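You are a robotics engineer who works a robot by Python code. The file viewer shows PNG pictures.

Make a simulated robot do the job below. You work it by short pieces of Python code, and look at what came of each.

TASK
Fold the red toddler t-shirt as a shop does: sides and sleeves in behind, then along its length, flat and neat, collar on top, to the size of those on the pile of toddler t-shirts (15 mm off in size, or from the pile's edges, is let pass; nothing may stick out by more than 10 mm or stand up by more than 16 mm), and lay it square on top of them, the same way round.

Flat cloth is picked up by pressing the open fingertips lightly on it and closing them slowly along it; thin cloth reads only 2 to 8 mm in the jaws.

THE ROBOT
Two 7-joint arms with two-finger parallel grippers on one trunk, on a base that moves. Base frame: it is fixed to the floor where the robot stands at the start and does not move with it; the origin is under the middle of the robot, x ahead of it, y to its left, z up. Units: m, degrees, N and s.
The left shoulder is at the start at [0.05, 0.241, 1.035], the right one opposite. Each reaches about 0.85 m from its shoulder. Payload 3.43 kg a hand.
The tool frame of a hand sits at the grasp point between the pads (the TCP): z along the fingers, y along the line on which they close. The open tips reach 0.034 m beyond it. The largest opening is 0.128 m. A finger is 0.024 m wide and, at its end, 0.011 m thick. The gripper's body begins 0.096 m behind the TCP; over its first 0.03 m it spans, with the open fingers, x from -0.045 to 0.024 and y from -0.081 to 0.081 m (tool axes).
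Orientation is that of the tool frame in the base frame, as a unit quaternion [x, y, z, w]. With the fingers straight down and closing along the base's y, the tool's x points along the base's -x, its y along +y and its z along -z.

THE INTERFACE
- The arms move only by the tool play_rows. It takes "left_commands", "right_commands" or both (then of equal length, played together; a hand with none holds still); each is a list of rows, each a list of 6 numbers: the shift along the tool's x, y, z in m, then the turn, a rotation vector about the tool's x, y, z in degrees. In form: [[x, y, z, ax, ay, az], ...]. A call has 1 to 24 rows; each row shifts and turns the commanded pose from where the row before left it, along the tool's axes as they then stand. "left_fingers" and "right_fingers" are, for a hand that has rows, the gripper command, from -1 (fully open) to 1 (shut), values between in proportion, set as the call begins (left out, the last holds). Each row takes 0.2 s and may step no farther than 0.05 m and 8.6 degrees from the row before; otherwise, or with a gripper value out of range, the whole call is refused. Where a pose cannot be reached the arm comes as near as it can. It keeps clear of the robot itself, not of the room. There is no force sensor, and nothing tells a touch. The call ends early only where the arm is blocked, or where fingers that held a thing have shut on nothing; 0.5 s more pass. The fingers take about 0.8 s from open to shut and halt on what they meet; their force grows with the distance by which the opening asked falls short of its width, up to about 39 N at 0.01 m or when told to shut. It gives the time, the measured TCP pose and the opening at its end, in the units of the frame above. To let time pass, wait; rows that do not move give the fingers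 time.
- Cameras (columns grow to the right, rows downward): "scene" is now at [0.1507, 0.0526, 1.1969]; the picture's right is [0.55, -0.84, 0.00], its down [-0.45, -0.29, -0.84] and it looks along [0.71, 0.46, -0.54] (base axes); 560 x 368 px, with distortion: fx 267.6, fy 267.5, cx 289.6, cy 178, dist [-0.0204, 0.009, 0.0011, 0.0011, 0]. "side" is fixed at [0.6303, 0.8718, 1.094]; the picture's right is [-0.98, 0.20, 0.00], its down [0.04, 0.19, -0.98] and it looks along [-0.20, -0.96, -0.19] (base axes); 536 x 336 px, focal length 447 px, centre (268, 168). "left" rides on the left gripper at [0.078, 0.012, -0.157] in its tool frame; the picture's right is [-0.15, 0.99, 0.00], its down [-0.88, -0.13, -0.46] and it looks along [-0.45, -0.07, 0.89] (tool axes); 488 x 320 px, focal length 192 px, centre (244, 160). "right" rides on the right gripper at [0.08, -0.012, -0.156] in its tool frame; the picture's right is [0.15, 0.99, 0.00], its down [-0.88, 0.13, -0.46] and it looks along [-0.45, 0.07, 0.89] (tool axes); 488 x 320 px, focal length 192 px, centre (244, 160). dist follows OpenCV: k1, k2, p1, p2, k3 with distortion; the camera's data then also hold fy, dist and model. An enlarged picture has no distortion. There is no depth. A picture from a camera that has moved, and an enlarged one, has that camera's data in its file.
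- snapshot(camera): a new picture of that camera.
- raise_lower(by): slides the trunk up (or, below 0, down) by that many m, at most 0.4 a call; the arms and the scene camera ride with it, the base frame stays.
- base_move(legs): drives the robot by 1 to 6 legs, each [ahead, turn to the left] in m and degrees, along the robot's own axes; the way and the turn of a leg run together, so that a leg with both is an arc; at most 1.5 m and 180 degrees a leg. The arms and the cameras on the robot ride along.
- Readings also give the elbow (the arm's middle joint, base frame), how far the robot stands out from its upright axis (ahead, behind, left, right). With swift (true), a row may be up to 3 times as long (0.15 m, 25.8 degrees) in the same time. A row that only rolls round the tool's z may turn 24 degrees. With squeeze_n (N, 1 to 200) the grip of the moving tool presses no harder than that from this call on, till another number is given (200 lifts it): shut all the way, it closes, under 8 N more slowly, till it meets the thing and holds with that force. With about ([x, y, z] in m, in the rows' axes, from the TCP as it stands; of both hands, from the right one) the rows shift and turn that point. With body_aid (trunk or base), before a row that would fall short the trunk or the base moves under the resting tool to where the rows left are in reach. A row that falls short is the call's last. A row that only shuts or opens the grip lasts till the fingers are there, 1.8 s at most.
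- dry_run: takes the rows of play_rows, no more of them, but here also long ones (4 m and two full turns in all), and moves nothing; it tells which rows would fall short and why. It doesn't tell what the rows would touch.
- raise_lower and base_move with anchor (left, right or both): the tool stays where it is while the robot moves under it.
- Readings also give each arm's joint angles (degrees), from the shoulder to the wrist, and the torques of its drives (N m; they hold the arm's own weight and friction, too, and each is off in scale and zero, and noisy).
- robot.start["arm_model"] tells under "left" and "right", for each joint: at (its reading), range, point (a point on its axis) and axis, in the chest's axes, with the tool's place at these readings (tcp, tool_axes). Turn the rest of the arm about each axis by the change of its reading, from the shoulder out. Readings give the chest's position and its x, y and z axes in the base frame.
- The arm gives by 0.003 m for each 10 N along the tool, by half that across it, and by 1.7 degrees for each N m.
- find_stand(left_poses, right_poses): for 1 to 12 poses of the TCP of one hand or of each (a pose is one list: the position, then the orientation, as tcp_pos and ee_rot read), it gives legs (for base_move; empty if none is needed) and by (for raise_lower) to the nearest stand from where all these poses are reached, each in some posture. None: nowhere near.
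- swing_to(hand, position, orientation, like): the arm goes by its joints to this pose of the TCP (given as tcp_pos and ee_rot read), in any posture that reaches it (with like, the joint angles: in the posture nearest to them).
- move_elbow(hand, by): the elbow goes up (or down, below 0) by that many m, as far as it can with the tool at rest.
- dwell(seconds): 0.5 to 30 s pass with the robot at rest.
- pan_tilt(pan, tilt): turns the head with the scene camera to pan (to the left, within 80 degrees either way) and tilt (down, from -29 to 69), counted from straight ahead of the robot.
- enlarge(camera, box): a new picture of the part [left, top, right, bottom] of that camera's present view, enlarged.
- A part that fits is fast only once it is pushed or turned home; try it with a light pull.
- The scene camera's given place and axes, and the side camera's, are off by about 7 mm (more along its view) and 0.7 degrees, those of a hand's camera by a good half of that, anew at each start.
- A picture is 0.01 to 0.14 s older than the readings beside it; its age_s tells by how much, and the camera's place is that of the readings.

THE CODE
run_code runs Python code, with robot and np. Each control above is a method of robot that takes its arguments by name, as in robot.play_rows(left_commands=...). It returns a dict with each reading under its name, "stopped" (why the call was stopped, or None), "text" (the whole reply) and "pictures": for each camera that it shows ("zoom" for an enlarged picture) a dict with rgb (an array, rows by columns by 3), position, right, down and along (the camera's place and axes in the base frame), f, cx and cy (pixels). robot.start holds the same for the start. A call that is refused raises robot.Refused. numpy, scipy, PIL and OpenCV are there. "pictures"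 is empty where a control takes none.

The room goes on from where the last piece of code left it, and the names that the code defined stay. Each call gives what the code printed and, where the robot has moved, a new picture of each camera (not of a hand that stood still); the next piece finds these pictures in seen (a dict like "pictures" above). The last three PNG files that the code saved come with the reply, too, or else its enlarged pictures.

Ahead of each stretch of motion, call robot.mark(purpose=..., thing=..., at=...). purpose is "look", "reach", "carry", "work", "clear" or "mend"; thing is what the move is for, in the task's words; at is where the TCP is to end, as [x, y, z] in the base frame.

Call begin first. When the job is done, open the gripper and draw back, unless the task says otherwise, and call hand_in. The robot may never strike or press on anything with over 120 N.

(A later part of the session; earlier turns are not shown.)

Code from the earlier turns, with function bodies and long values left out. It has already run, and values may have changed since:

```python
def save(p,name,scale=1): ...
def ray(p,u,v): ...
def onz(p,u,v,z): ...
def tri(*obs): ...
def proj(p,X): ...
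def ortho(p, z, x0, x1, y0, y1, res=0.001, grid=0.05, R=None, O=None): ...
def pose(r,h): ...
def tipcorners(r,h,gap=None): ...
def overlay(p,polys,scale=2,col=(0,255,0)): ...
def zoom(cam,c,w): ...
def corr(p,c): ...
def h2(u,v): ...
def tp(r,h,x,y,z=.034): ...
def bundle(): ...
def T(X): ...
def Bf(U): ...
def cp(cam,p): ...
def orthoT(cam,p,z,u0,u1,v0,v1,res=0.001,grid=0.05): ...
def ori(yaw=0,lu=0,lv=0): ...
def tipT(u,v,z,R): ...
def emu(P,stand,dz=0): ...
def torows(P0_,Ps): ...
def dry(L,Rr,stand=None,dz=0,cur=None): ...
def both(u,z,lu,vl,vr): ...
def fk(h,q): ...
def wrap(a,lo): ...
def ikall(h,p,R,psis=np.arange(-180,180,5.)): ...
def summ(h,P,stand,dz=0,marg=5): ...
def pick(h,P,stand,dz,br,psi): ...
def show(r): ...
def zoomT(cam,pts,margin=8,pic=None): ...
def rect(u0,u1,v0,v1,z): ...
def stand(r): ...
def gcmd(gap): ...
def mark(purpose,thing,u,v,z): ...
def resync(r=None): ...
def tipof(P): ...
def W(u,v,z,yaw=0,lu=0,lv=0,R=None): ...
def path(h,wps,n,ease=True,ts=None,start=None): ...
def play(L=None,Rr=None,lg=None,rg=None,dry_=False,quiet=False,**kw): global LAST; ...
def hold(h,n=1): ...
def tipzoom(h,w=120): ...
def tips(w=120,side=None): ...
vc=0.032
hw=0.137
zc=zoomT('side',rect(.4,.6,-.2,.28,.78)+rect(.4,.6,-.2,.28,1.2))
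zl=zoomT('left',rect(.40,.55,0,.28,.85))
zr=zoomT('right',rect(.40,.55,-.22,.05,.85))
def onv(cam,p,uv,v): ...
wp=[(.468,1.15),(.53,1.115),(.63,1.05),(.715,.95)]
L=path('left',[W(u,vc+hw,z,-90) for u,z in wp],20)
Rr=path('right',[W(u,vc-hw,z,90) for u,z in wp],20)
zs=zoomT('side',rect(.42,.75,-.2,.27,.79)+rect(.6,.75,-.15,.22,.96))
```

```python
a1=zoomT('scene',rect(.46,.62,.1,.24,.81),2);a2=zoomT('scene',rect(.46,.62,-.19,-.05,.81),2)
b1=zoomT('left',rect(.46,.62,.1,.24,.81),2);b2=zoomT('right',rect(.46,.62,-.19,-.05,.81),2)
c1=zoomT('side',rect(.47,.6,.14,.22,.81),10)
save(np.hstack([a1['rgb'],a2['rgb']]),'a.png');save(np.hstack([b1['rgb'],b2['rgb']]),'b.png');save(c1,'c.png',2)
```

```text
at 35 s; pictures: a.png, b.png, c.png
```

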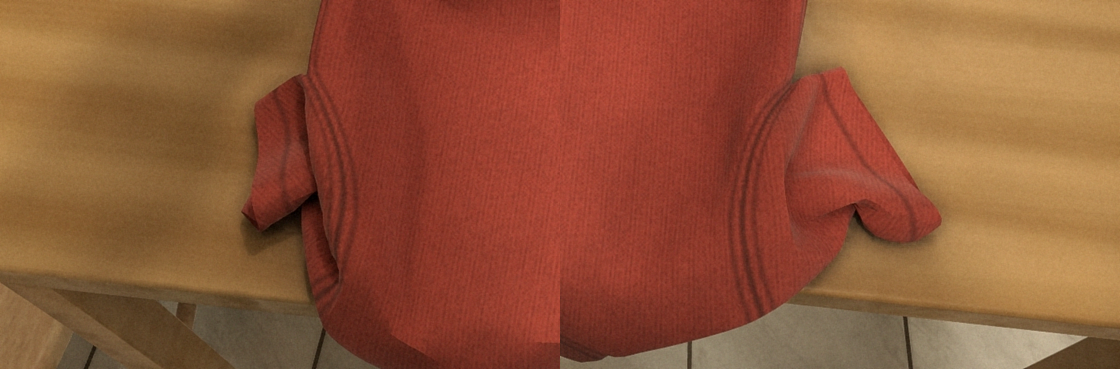

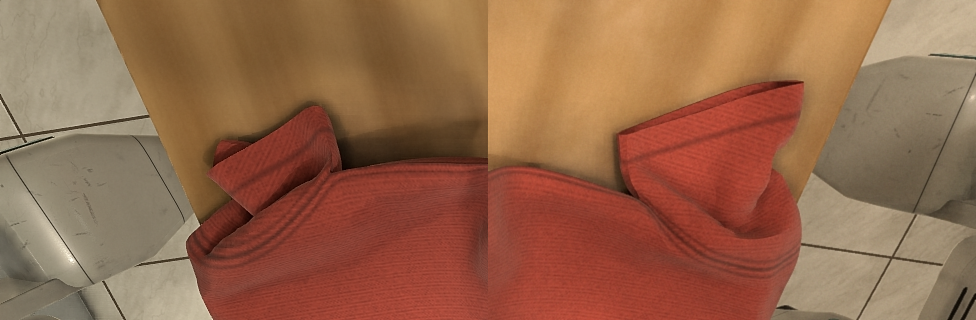

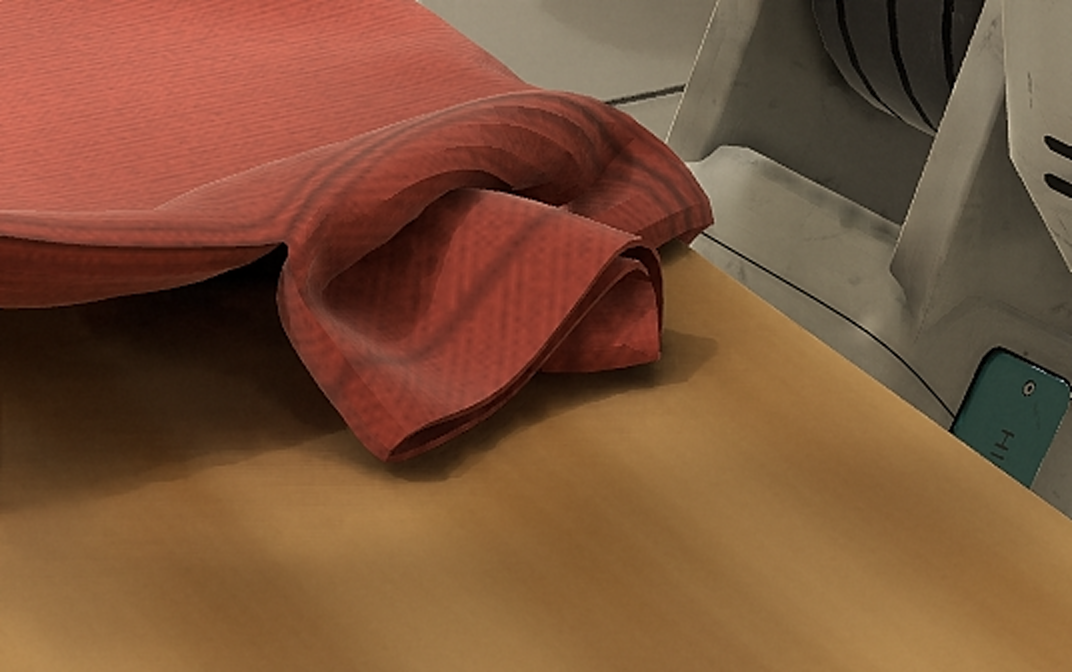

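```python
wp=[(.772,.875),(.817,.811)]
mark('work','turn the red t-shirt over',.817,vc-hw,.811)
L=path('left',[W(u,vc+hw,z,-90) for u,z in wp],10);Rr=path('right',[W(u,vc-hw,z,90) for u,z in wp],10)
play(L,Rr,dry_=True)
r=play(L,Rr)
zs=zoomT('side',rect(.42,.86,-.2,.22,.79));save(zs,'b.png',2)
tips(160)
save(orthoT('scene',robot.snapshot(camera='scene')['pictures']['scene'],.804,.38,.96,-.3,.38),'c.png')
```

```text
left max step 0.0269 0.0
right max step 0.0269 0.0
every row is in reach
stopped None t 37.5
left tip [0.816  0.1692 0.8092] dir [-0.003  0.008 -1.   ] gap 0.003 q [90.0, 3.6, -113.2, 33.3, 109.4, -77.9, -68.2]
right tip [ 0.8172 -0.1056  0.8105] dir [ 0.001 -0.002 -1.   ] gap 0.0033 q [93.8, 14.3, -114.2, 52.7, 107.4, -74.1, -49.2]
chest [ 0.202  -0.0167  1.145 ] heading 5.7
left err mm [-1.   0.2 -1.8] tq [16.02, 0.54, 3.39, -2.0, -0.16, -0.04, -0.05]
right err mm [ 0.2 -0.6 -0.5] tq [17.03, 1.24, 3.25, -3.17, 0.02, -0.03, 0.02]
at 37 s; pictures: scene, right, left, side, b.png, a.png, c.png
```

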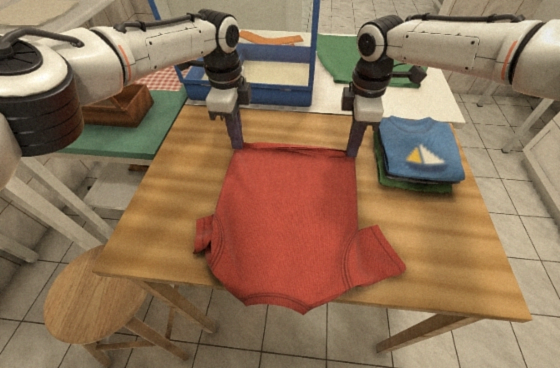

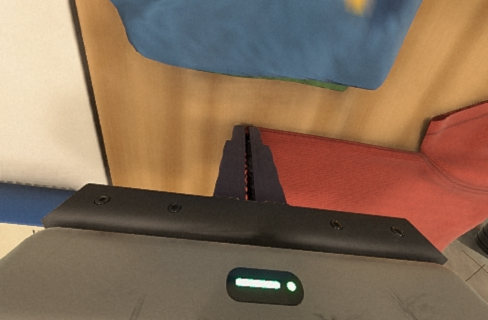

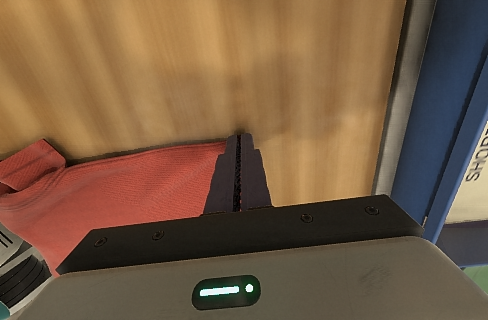

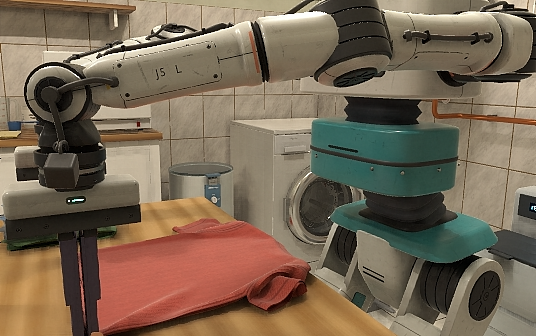

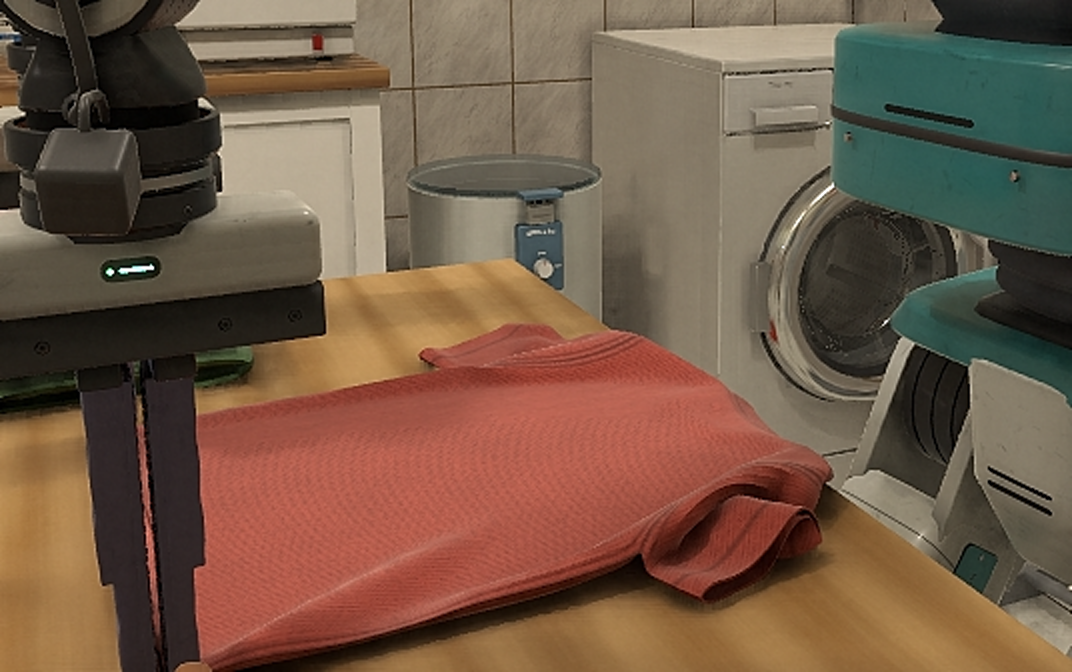

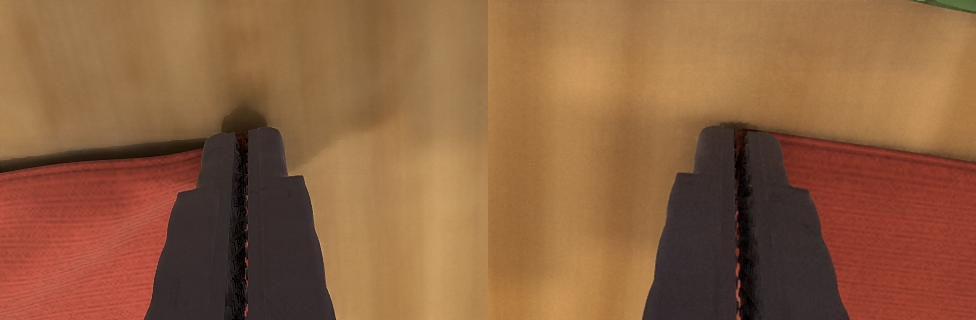

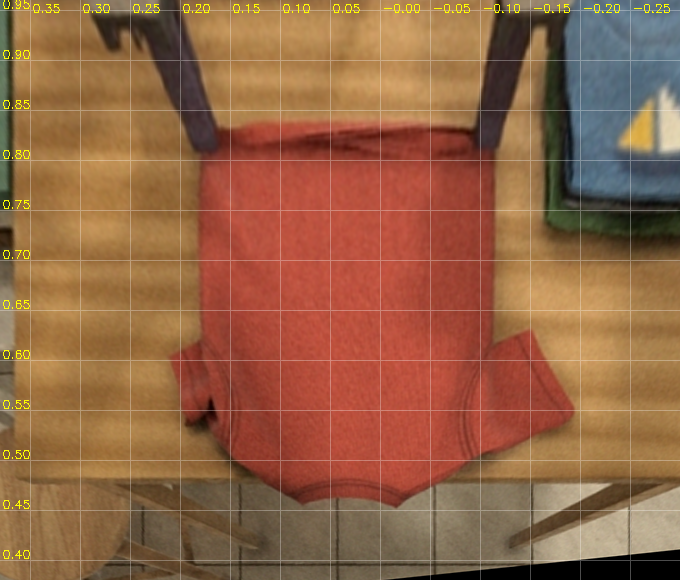

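```python
mark('clear','hem of the red t-shirt',.83,vc-hw,.86)
def rel(v,y): return [tipT(.823,v,.812,ori(y,2)),tipT(.829,v,.813,ori(y,4)),tipT(.832,v,.815,ori(y,5)),tipT(.834,v,.825,ori(y,6)),tipT(.834,v,.845,ori(y,6)),tipT(.83,v,.86,ori(y,6))]
r=play(rel(vc+hw,-90),rel(vc-hw,90),lg=.036,rg=.036)
tips(160)
def top(name='c.png',z=.804,box=(.38,.96,-.3,.38),res=.0007,grid=.05):
    p=zoomT('scene',rect(*box,z),0);save(orthoT('scene',p,z,*box,res=res,grid=grid),name);return p
top(box=(.42,.90,-.24,.30))
save(zoomT('scene',rect(.78,.86,-.13,.2,.804)),'b.png',2)
```

```text
stopped None t 39.3
left tip [0.8297 0.1694 0.8586] dir [ 0.1    0.001 -0.995] gap 0.036 q [97.2, 8.9, -114.0, 45.4, 108.6, -74.2, -62.2]
right tip [ 0.8297 -0.1051  0.8601] dir [ 0.107  0.004 -0.994] gap 0.0363 q [100.6, 17.7, -114.9, 61.4, 105.3, -72.0, -44.0]
chest [ 0.2022 -0.0167  1.1452] heading 5.7
left err mm [-0.3  0.4 -1.4] tq [15.42, -0.94, 4.97, -2.56, 0.06, -0.14, -0.15]
right err mm [-0.3 -0.1  0.1] tq [15.99, -0.01, 4.13, -3.87, 0.16, -0.03, -0.09]
at 39 s; pictures: scene, right, left, side, a.png, c.png, b.png
```

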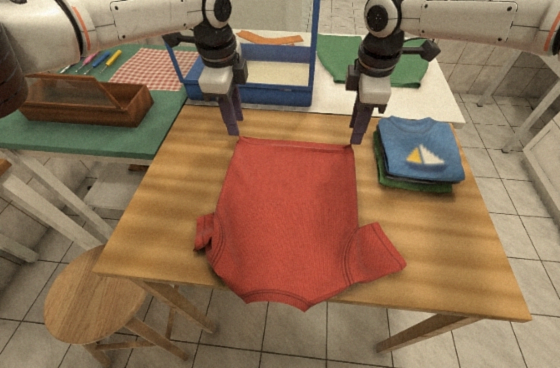

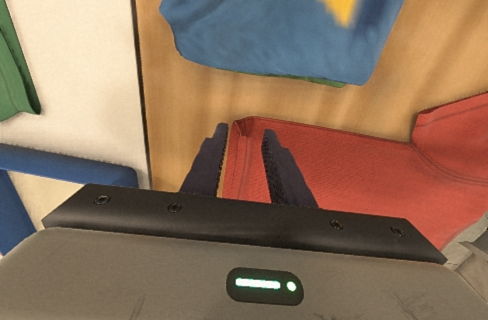

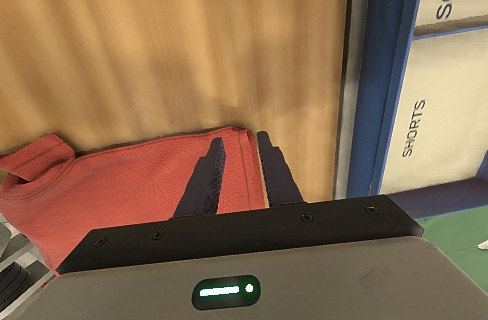

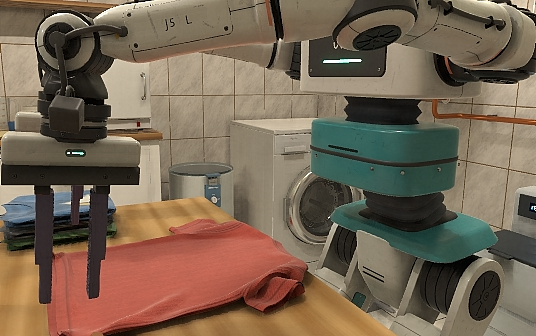

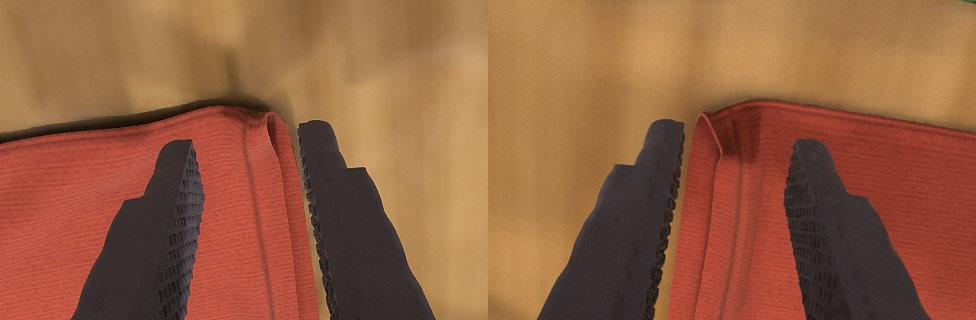

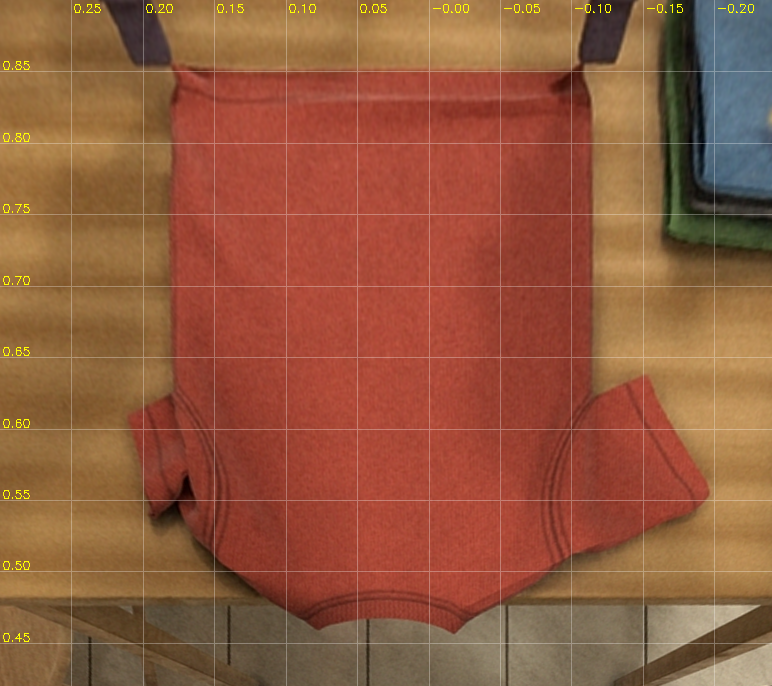

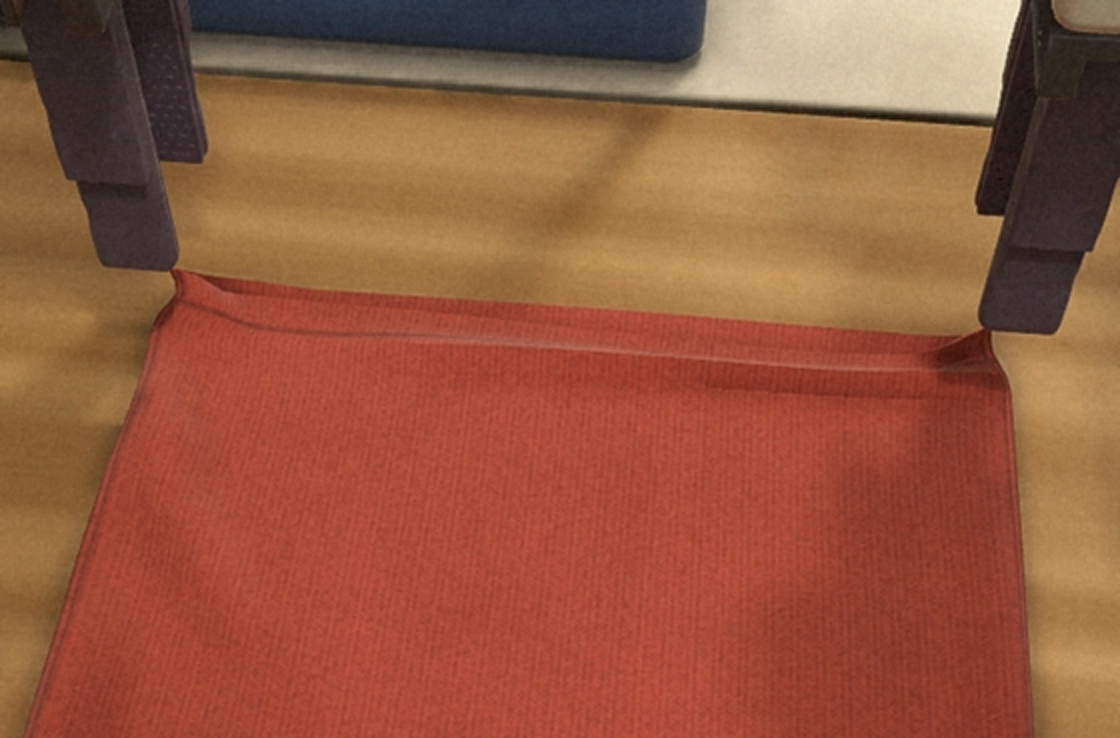

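```python
a1=zoomT('scene',rect(.49,.64,.12,.24,.81),2)
c1=zoomT('side',rect(.5,.63,.14,.22,.81),10)
b1=zoomT('left',rect(.49,.64,.12,.24,.81),6)
save(a1,'a.png',2);save(b1,'b.png',2);save(c1,'c.png',2)
```

```text
at 39 s; pictures: a.png, b.png, c.png
```

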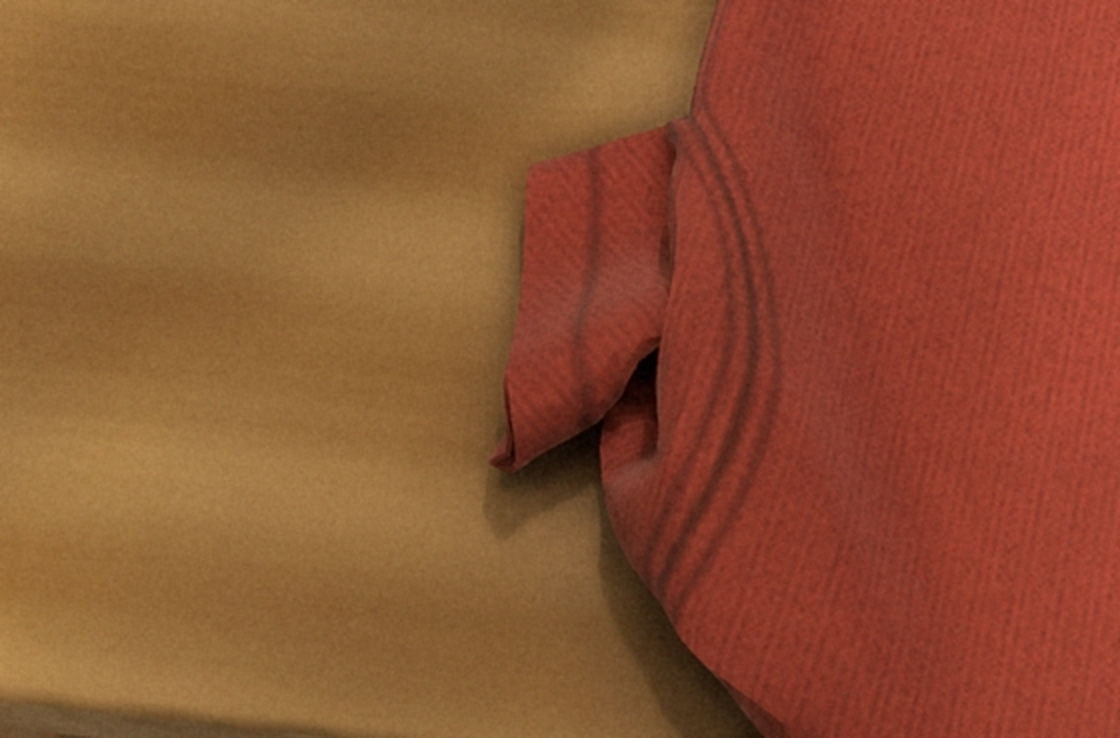

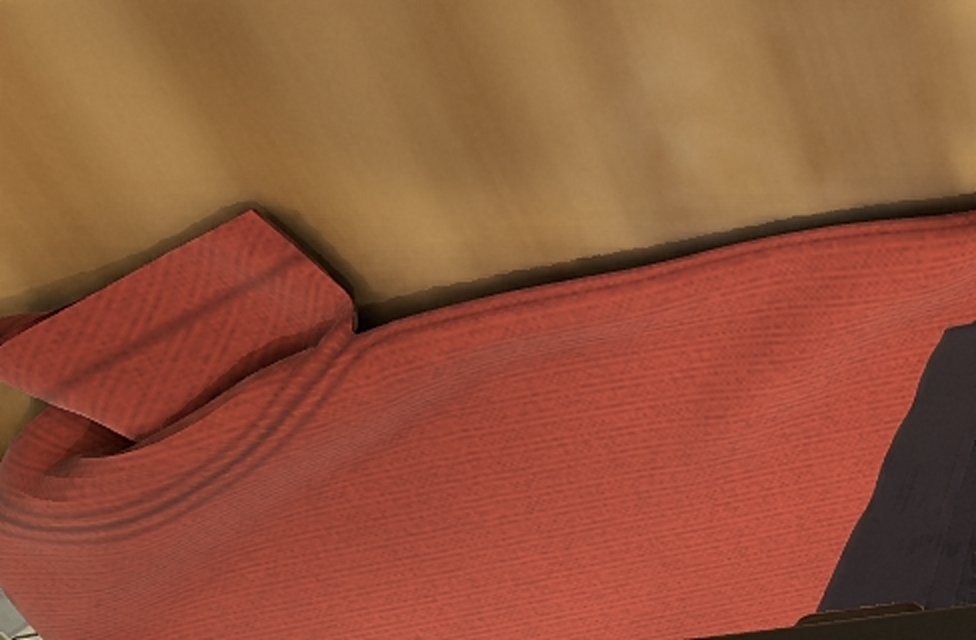

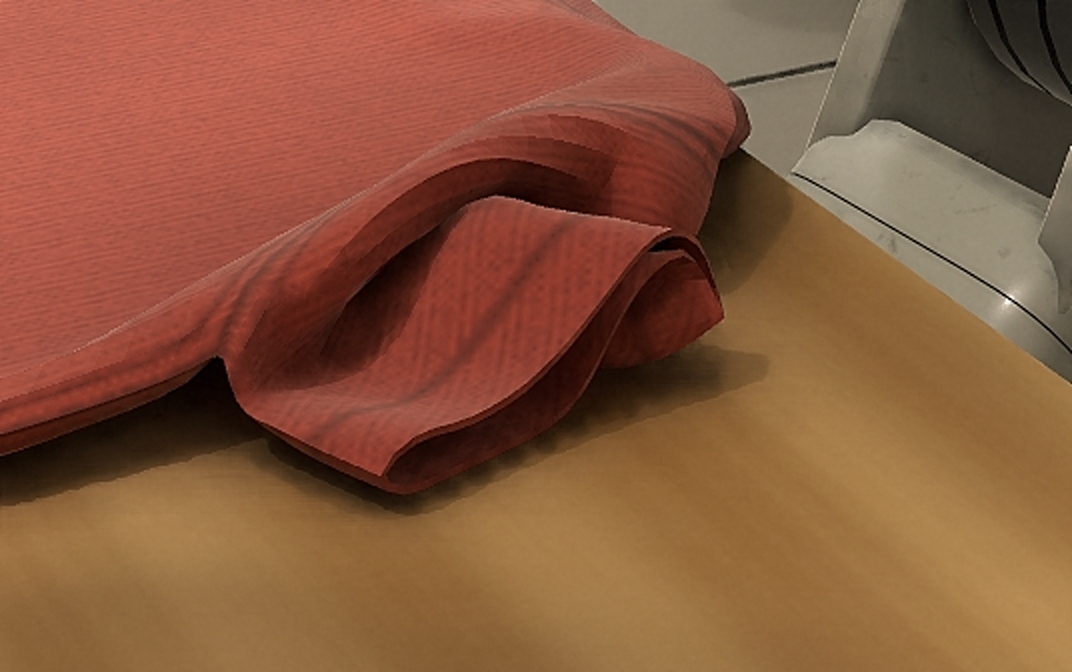

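```python
A_,B_,C_=cp('scene',a1),cp('left',b1),cp('side',c1)
for n,o in dict(lo=[(A_,528,168),(C_,383,478),(B_,252,211)],tip=[(A_,491,461),(C_,724,318)],archcuff=[(A_,512,470),(C_,670,229)],archin=[(A_,657,347),(C_,494,196),(B_,135,440)],pit=[(A_,692,117),(C_,220,356),(B_,356,332)],stitch=[(A_,588,420),(C_,570,222)]).items():
    X,e=tri(*[(p,*h2(u,v)) for p,u,v in o]);print(n,T(X),np.round(e,4))
```

```text
lo [0.609  0.2084 0.8051] [0.0019 0.0032 0.0042]
tip [0.536  0.1929 0.8119] [0.0004 0.0004]
archcuff [0.5347 0.1814 0.822 ] [0.0042 0.0042]
archin [0.5625 0.1596 0.8218] [0.0032 0.0032 0.0045]
pit [0.6217 0.1733 0.8122] [0.0005 0.0035 0.0037]
stitch [0.5475 0.1698 0.8209] [0.0044 0.0044]
at 39 s; pictures: none, as the robot has not moved
```

```python
mark('mend','bunched sleeves of the red t-shirt',.570,.184,.835)
L=path('left',[W(.70,.19,.89,-35),W(.585,.186,.865,20),W(.570,.184,.835,25)],22)
Rr=path('right',[W(.70,-.12,.90,62),W(.59,-.16,.865,35),W(.578,-.166,.835,30)],22)
play(L,Rr,dry_=True)
r=play(L,Rr,lg=0.0,rg=0.0)
tips(160,side=rect(.5,.63,.14,.22,.81)+rect(.5,.63,.14,.22,.85))
```

```text
left max step 0.0197 8.9
right max step 0.0221 4.6
every row is in reach
Traceback (most recent call last):
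  File "code34", line 6, in <module>
    r=play(L,Rr,lg=0.0,rg=0.0)
  File "code21", line 32, in play
    r=robot.play_rows(**k);LAST=r
Refused: row 12 steps farther than a row can; nothing moved
at 39 s; pictures: scene, side
```

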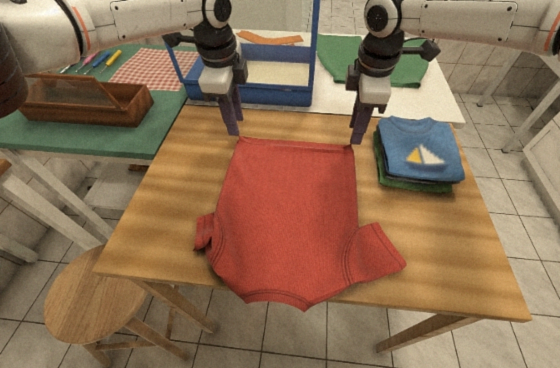

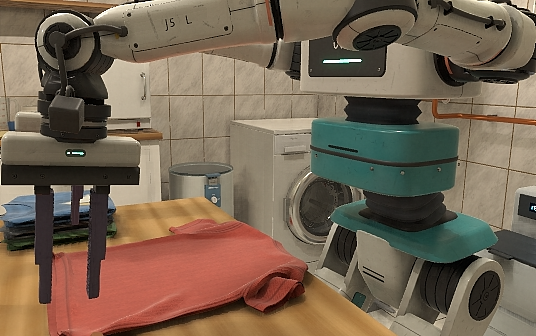

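```python
L=path('left',[W(.70,.19,.89,-35),W(.585,.186,.865,20),W(.570,.184,.835,25)],24)
Rr=path('right',[W(.70,-.12,.90,62),W(.59,-.16,.865,35),W(.578,-.166,.835,30)],24)
r=play(L,Rr,lg=0.0,rg=0.0)
tips(160,side=rect(.5,.63,.14,.22,.81)+rect(.5,.63,.14,.22,.85))
```

```text
stopped None t 44.8
left tip [0.5695 0.1841 0.8339] dir [-0.007  0.007 -1.   ] gap 0.0 q [113.4, 36.8, -125.7, 117.9, 98.1, -63.6, 92.8]
right tip [ 0.5779 -0.1661  0.8342] dir [-0.002 -0.    -1.   ] gap 0.0 q [113.1, 44.1, -125.1, 125.0, 93.6, -65.8, 50.7]
chest [ 0.2022 -0.0167  1.1451] heading 5.7
left err mm [-0.5  0.1 -1.1] tq [10.18, -1.97, 6.1, -1.14, 0.1, -0.1, -0.05]
right err mm [-0.1 -0.1 -0.8] tq [10.91, -0.97, 4.28, -2.09, 0.28, -0.06, -0.08]
at 45 s; pictures: scene, right, left, side, a.png, b.png
```

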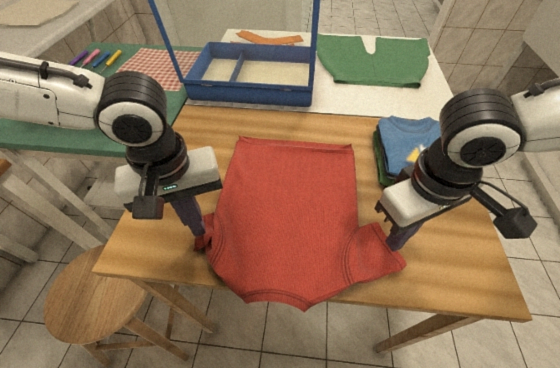

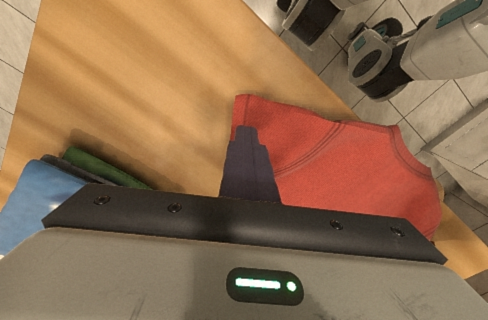

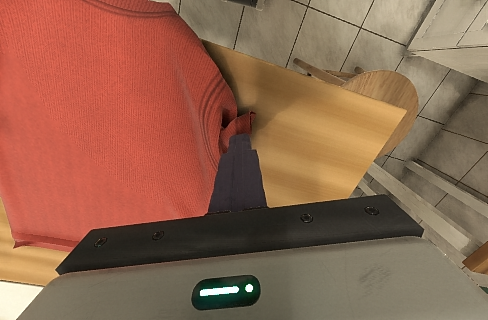

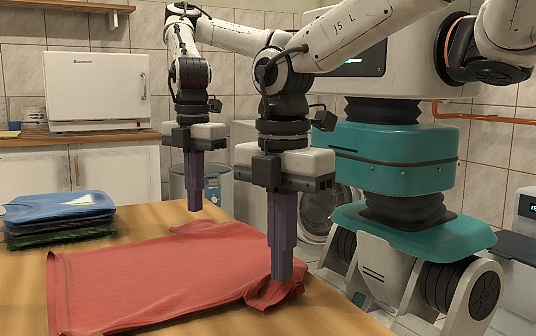

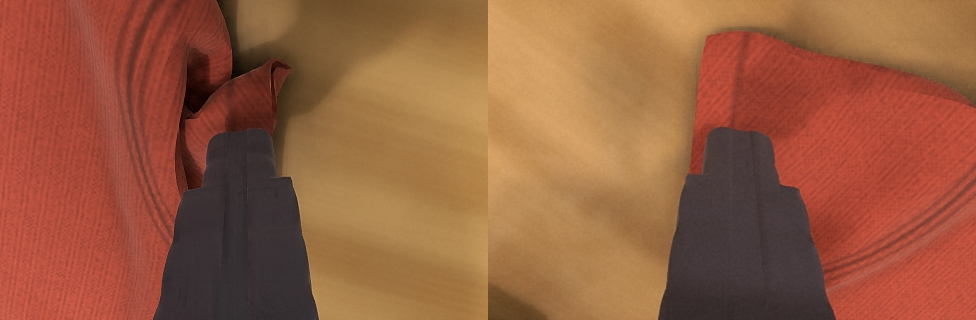

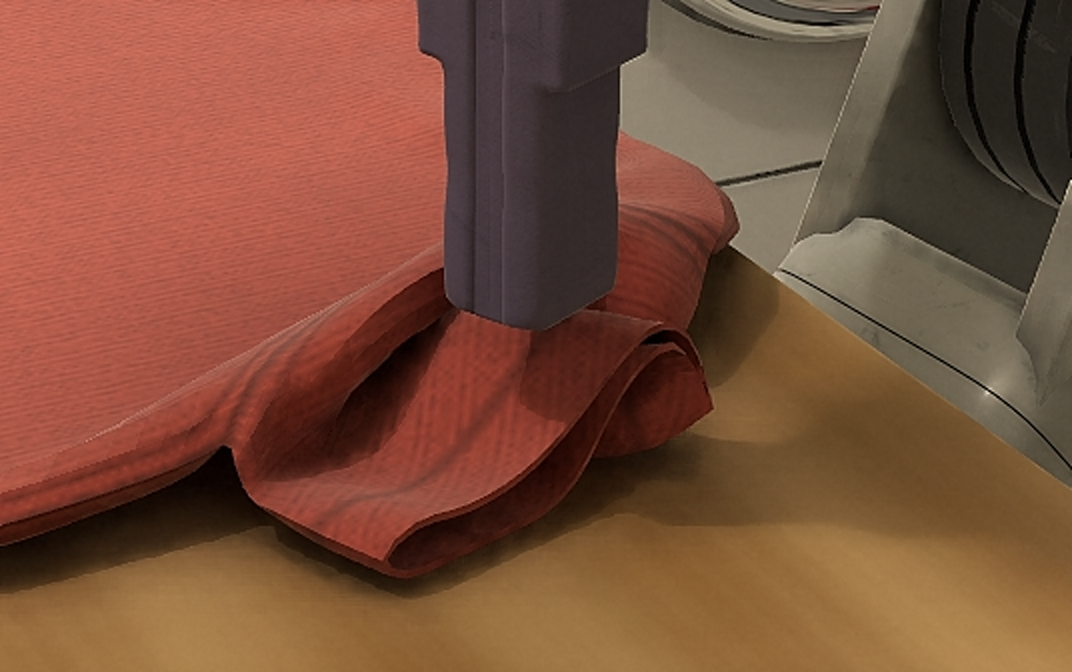

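```python
mark('mend','bunched sleeves of the red t-shirt',.572,.229,.801)
L=path('left',[W(.570,.184,.801,25)],5);Rr=path('right',[W(.578,-.166,.801,30)],5)
L+=path('left',[W(.572,.229,.801,3)],9,start=L[-1]);Rr+=path('right',[W(.575,-.169,.801,30)],9,start=Rr[-1])
r=play(L,Rr)
tips(200,side=rect(.47,.65,.12,.27,.81));top(box=(.42,.90,-.24,.30))
```

```text
stopped None t 48.0
left tip [0.5723 0.2262 0.8041] dir [-0.002 -0.002 -1.   ] gap 0.0 q [105.2, 46.0, -122.6, 117.1, 90.0, -66.1, 65.2]
right tip [ 0.576  -0.169   0.8026] dir [ 0.004  0.002 -1.   ] gap 0.0 q [106.1, 45.1, -124.0, 124.5, 86.7, -65.1, 52.5]
chest [ 0.2015 -0.017   1.1459] heading 5.7
left err mm [ 0.3 -2.8  3.1] tq [7.67, -0.11, 2.51, -0.79, -0.55, -0.92, -0.14]
right err mm [ 1.  -0.   1.6] tq [9.31, 0.3, 2.28, -1.05, 0.27, -0.46, -0.08]
at 48 s; pictures: scene, right, left, side, a.png, b.png, c.png
```

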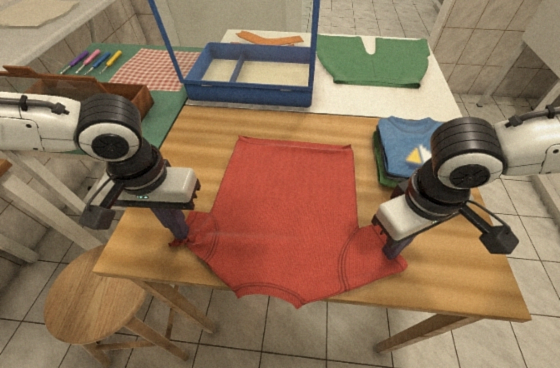

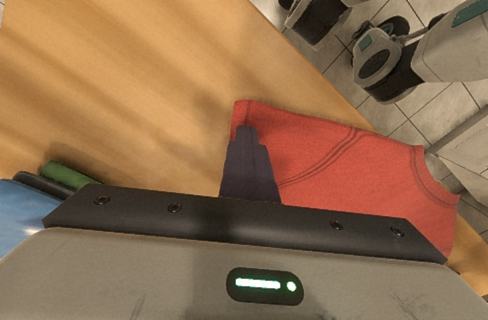

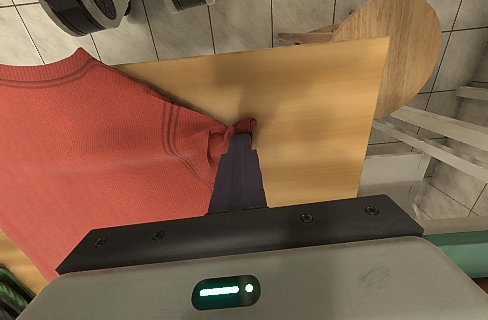

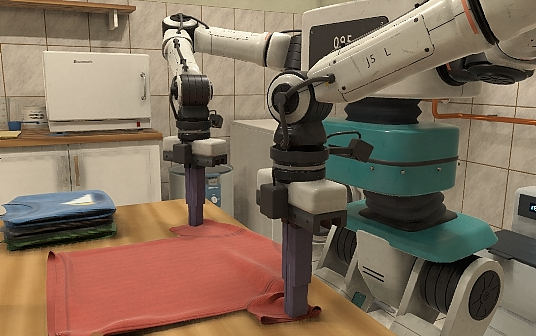

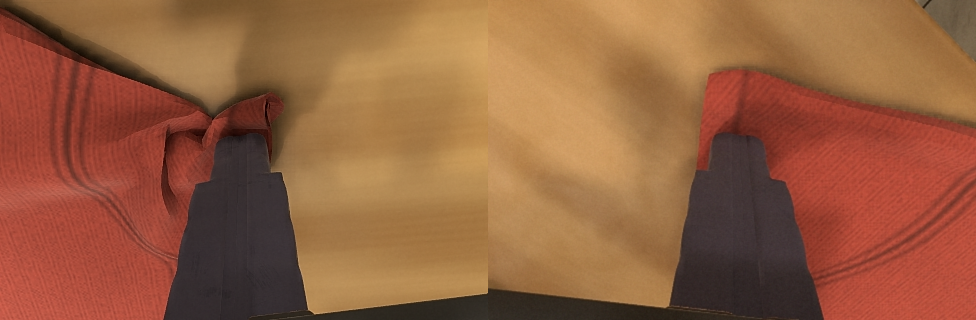

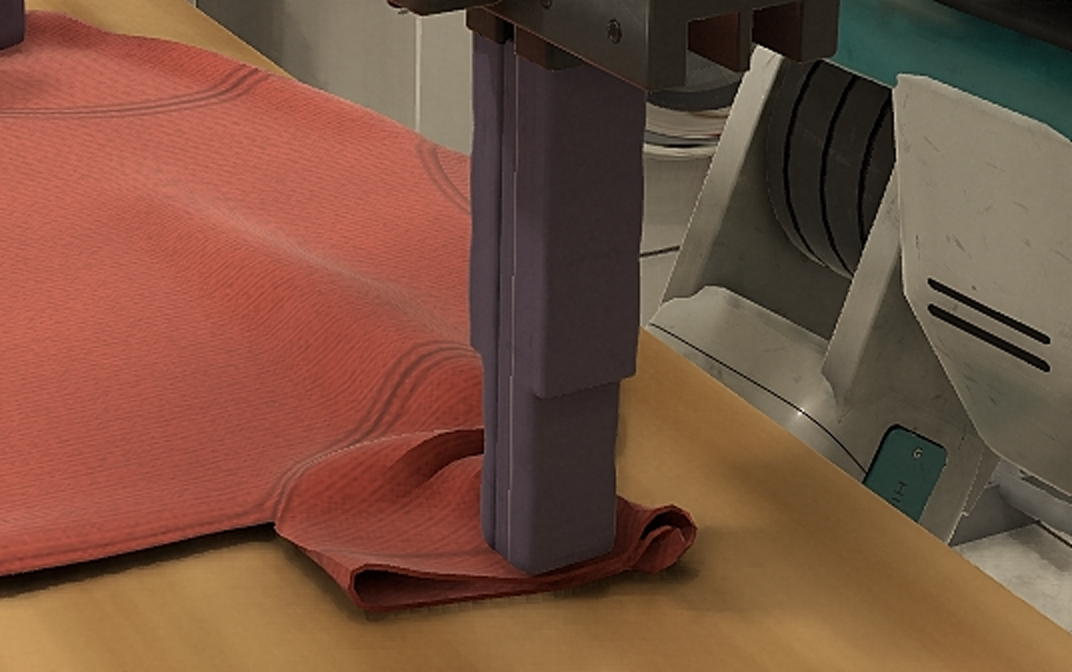

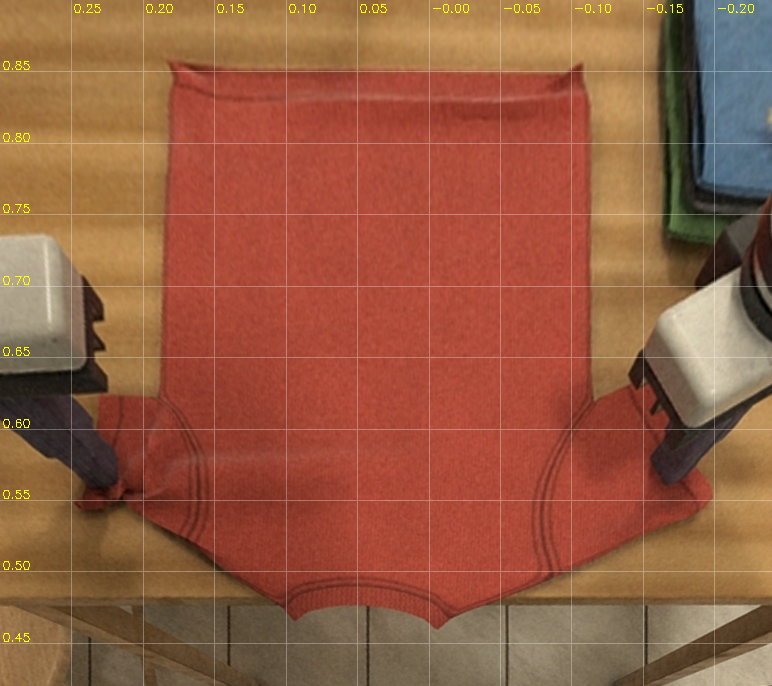

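```python
mark('mend','bunched sleeves of the red t-shirt',.552,.224,.801)
L=path('left',[W(.551,.225,.802,0)],5);Rr=path('right',[W(.555,-.170,.801,30)],5)
L+=path('left',[W(.550,.226,.815,0),W(.552,.235,.86,0)],6,start=L[-1]);Rr+=path('right',[W(.555,-.170,.815,30),W(.565,-.16,.86,25)],6,start=Rr[-1])
play(L,Rr,dry_=True)
r=play(L,Rr)
tips(200,side=rect(.47,.65,.12,.27,.81));top(box=(.42,.90,-.24,.30))
```

```text
left max step 0.0147 0.9
right max step 0.0157 1.5
every row is in reach
stopped None t 50.7
left tip [0.5519 0.2351 0.8601] dir [-0.006  0.001 -1.   ] gap 0.0 q [113.3, 51.3, -120.3, 123.1, 96.3, -72.7, 61.2]
right tip [ 0.565  -0.1606  0.8596] dir [ 0.004  0.002 -1.   ] gap 0.0 q [113.4, 46.0, -119.3, 128.2, 95.4, -70.7, 57.7]
chest [ 0.2022 -0.0167  1.1451] heading 5.7
left err mm [-0.1  0.1  0.1] tq [8.84, -2.05, 6.37, -1.2, -0.03, -0.15, -0.09]
right err mm [-0.  -0.6 -0.4] tq [10.05, -0.48, 4.33, -2.3, 0.33, -0.1, -0.09]
at 51 s; pictures: scene, right, left, side, a.png, b.png, c.png
```

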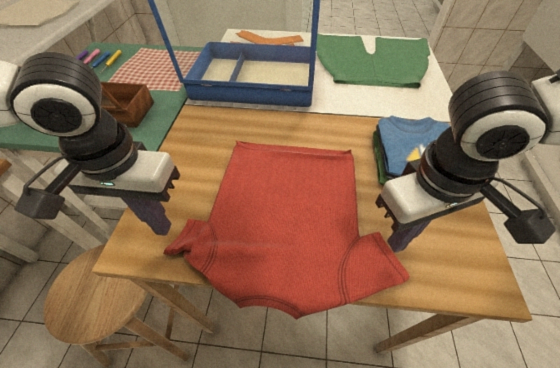

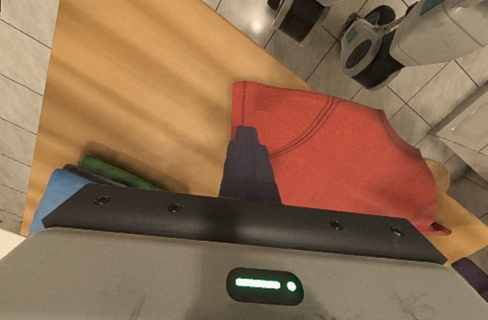

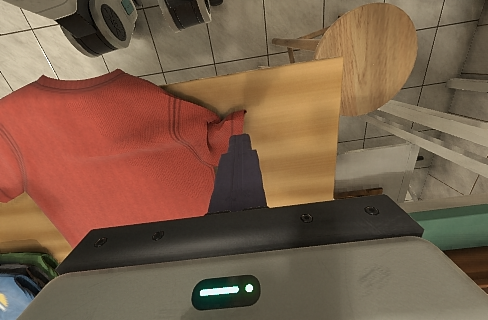

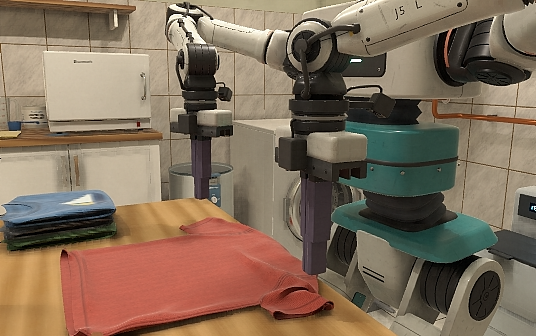

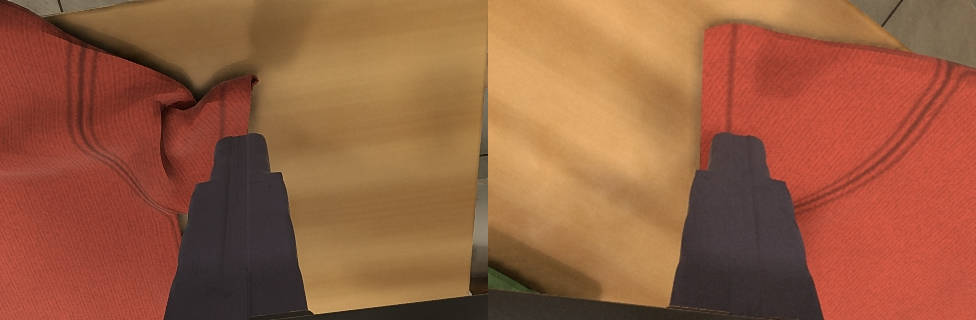

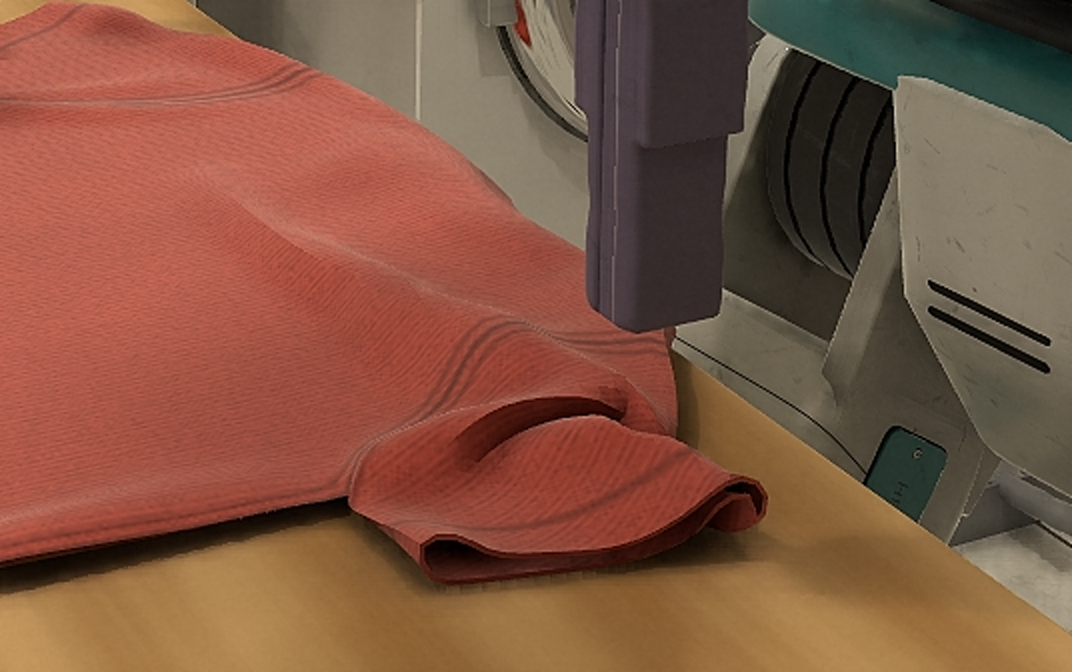

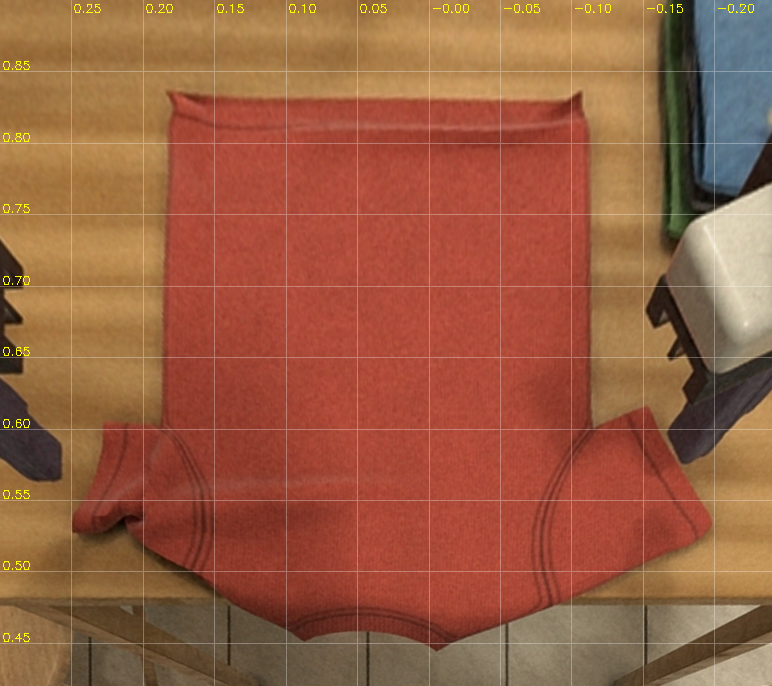

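```python
st=(0.235,-0.01,17.7)
for n,L_,R_ in[('pick',tipT(.543,.236,.8,ori(0)),tipT(.80,.172,.8,ori(0))),('place',tipT(.535,-.025,.82,ori(0)),tipT(.80,.06,.82,ori(0)))]:
    print(n,summ('left',L_,st,.11),summ('right',R_,st,.11))
mark('reach','left side of the red t-shirt',.80,.172,.86)
r=robot.base_move(legs=[[0.033,12]],anchor='left');LAST=r;resync();show(r)
```

```text
pick q4=120 W=[ 0.37  0.14 -0.07]  (0, 0):50..120 (0, 1):50..120 q4= 30 W=[ 0.59  0.   -0.07]  (0, 0):40..160 (0, 1):40..150
place q4=101 W=[ 0.28 -0.11 -0.05]  (0, 0):50..120 (0, 1):50..120 q4= 67 W=[ 0.56 -0.11 -0.05]  (0, 0):40..130 (0, 1):40..130
stopped None t 53.3
left tip [0.5499 0.235  0.8593] dir [-0.008  0.003 -1.   ] gap 0.0 q [109.9, 36.0, -115.8, 118.8, 98.3, -70.9, 60.3]
right tip [ 0.6181 -0.0747  0.8594] dir [ 0.002  0.    -1.   ] gap 0.0 q [112.8, 45.9, -118.9, 128.0, 95.3, -71.0, 57.6]
chest [ 0.2331 -0.0107  1.1456] heading 17.8
at 53 s; pictures: scene, right, side
```

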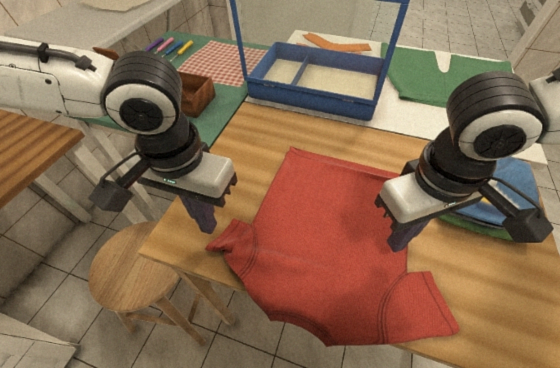

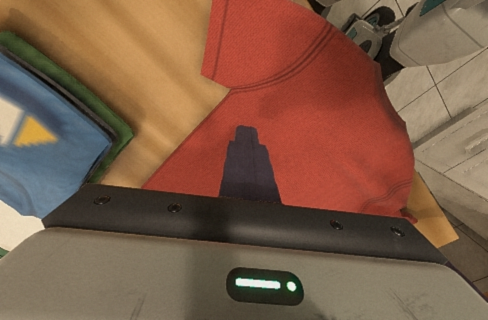

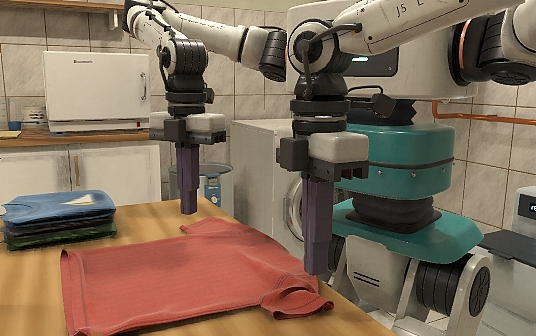

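```python
mark('reach','left sleeve and left side of the red t-shirt',.80,.173,.825)
L=path('left',[W(.544,.237,.825,0)],13);Rr=path('right',[W(.73,.07,.875,15),W(.79,.165,.85,2),W(.798,.173,.825,0)],13)
def arcpts(u0,u1,vf,r,sgn,phis,k=.8,z0=.803,z1=.818,lv=0,yaw0=0,yaw1=0):
    out=[]
    for f in phis:
        t=f/180;a=np.radians(f)
        out.append(tipT(u0+(u1-u0)*t,vf+sgn*r*np.cos(a),z0+(z1-z0)*t+k*r*np.sin(a),ori(yaw0+(yaw1-yaw0)*t,0,sgn*lv*t)))
    return out
ph=[45,90,135,180]
play(L[-1:]+arcpts(.535,.535,.12,.14,1,ph,lv=5),Rr[-1:]+arcpts(.798,.798,.119,.05,1,ph,lv=35),dry_=True)
r=play(L,Rr,lg=.030,rg=.030)
tips(130,side=rect(.47,.65,.12,.27,.81))
```

```text
left max step 0.1062 1.3
right max step 0.3082 37.4
every row is in reach
stopped None t 56.5
left tip [0.5441 0.2368 0.8253] dir [ 0.     0.002 -1.   ] gap 0.03 q [106.1, 36.2, -118.3, 119.7, 92.4, -67.6, 62.2]
right tip [0.7981 0.1733 0.8245] dir [ 0.  0. -1.] gap 0.03 q [90.7, -9.7, -111.3, 31.3, 108.8, -79.6, 57.0]
chest [ 0.2331 -0.0107  1.1459] heading 17.8
left err mm [ 0.1 -0.2  0.3] tq [10.45, -1.49, 6.36, -0.99, 0.12, -0.2, -0.07]
right err mm [ 0.1  0.3 -0.5] tq [16.1, 0.42, 2.27, -3.73, 0.31, -0.13, -0.08]
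at 56 s; pictures: scene, right, left, side, a.png, b.png
```

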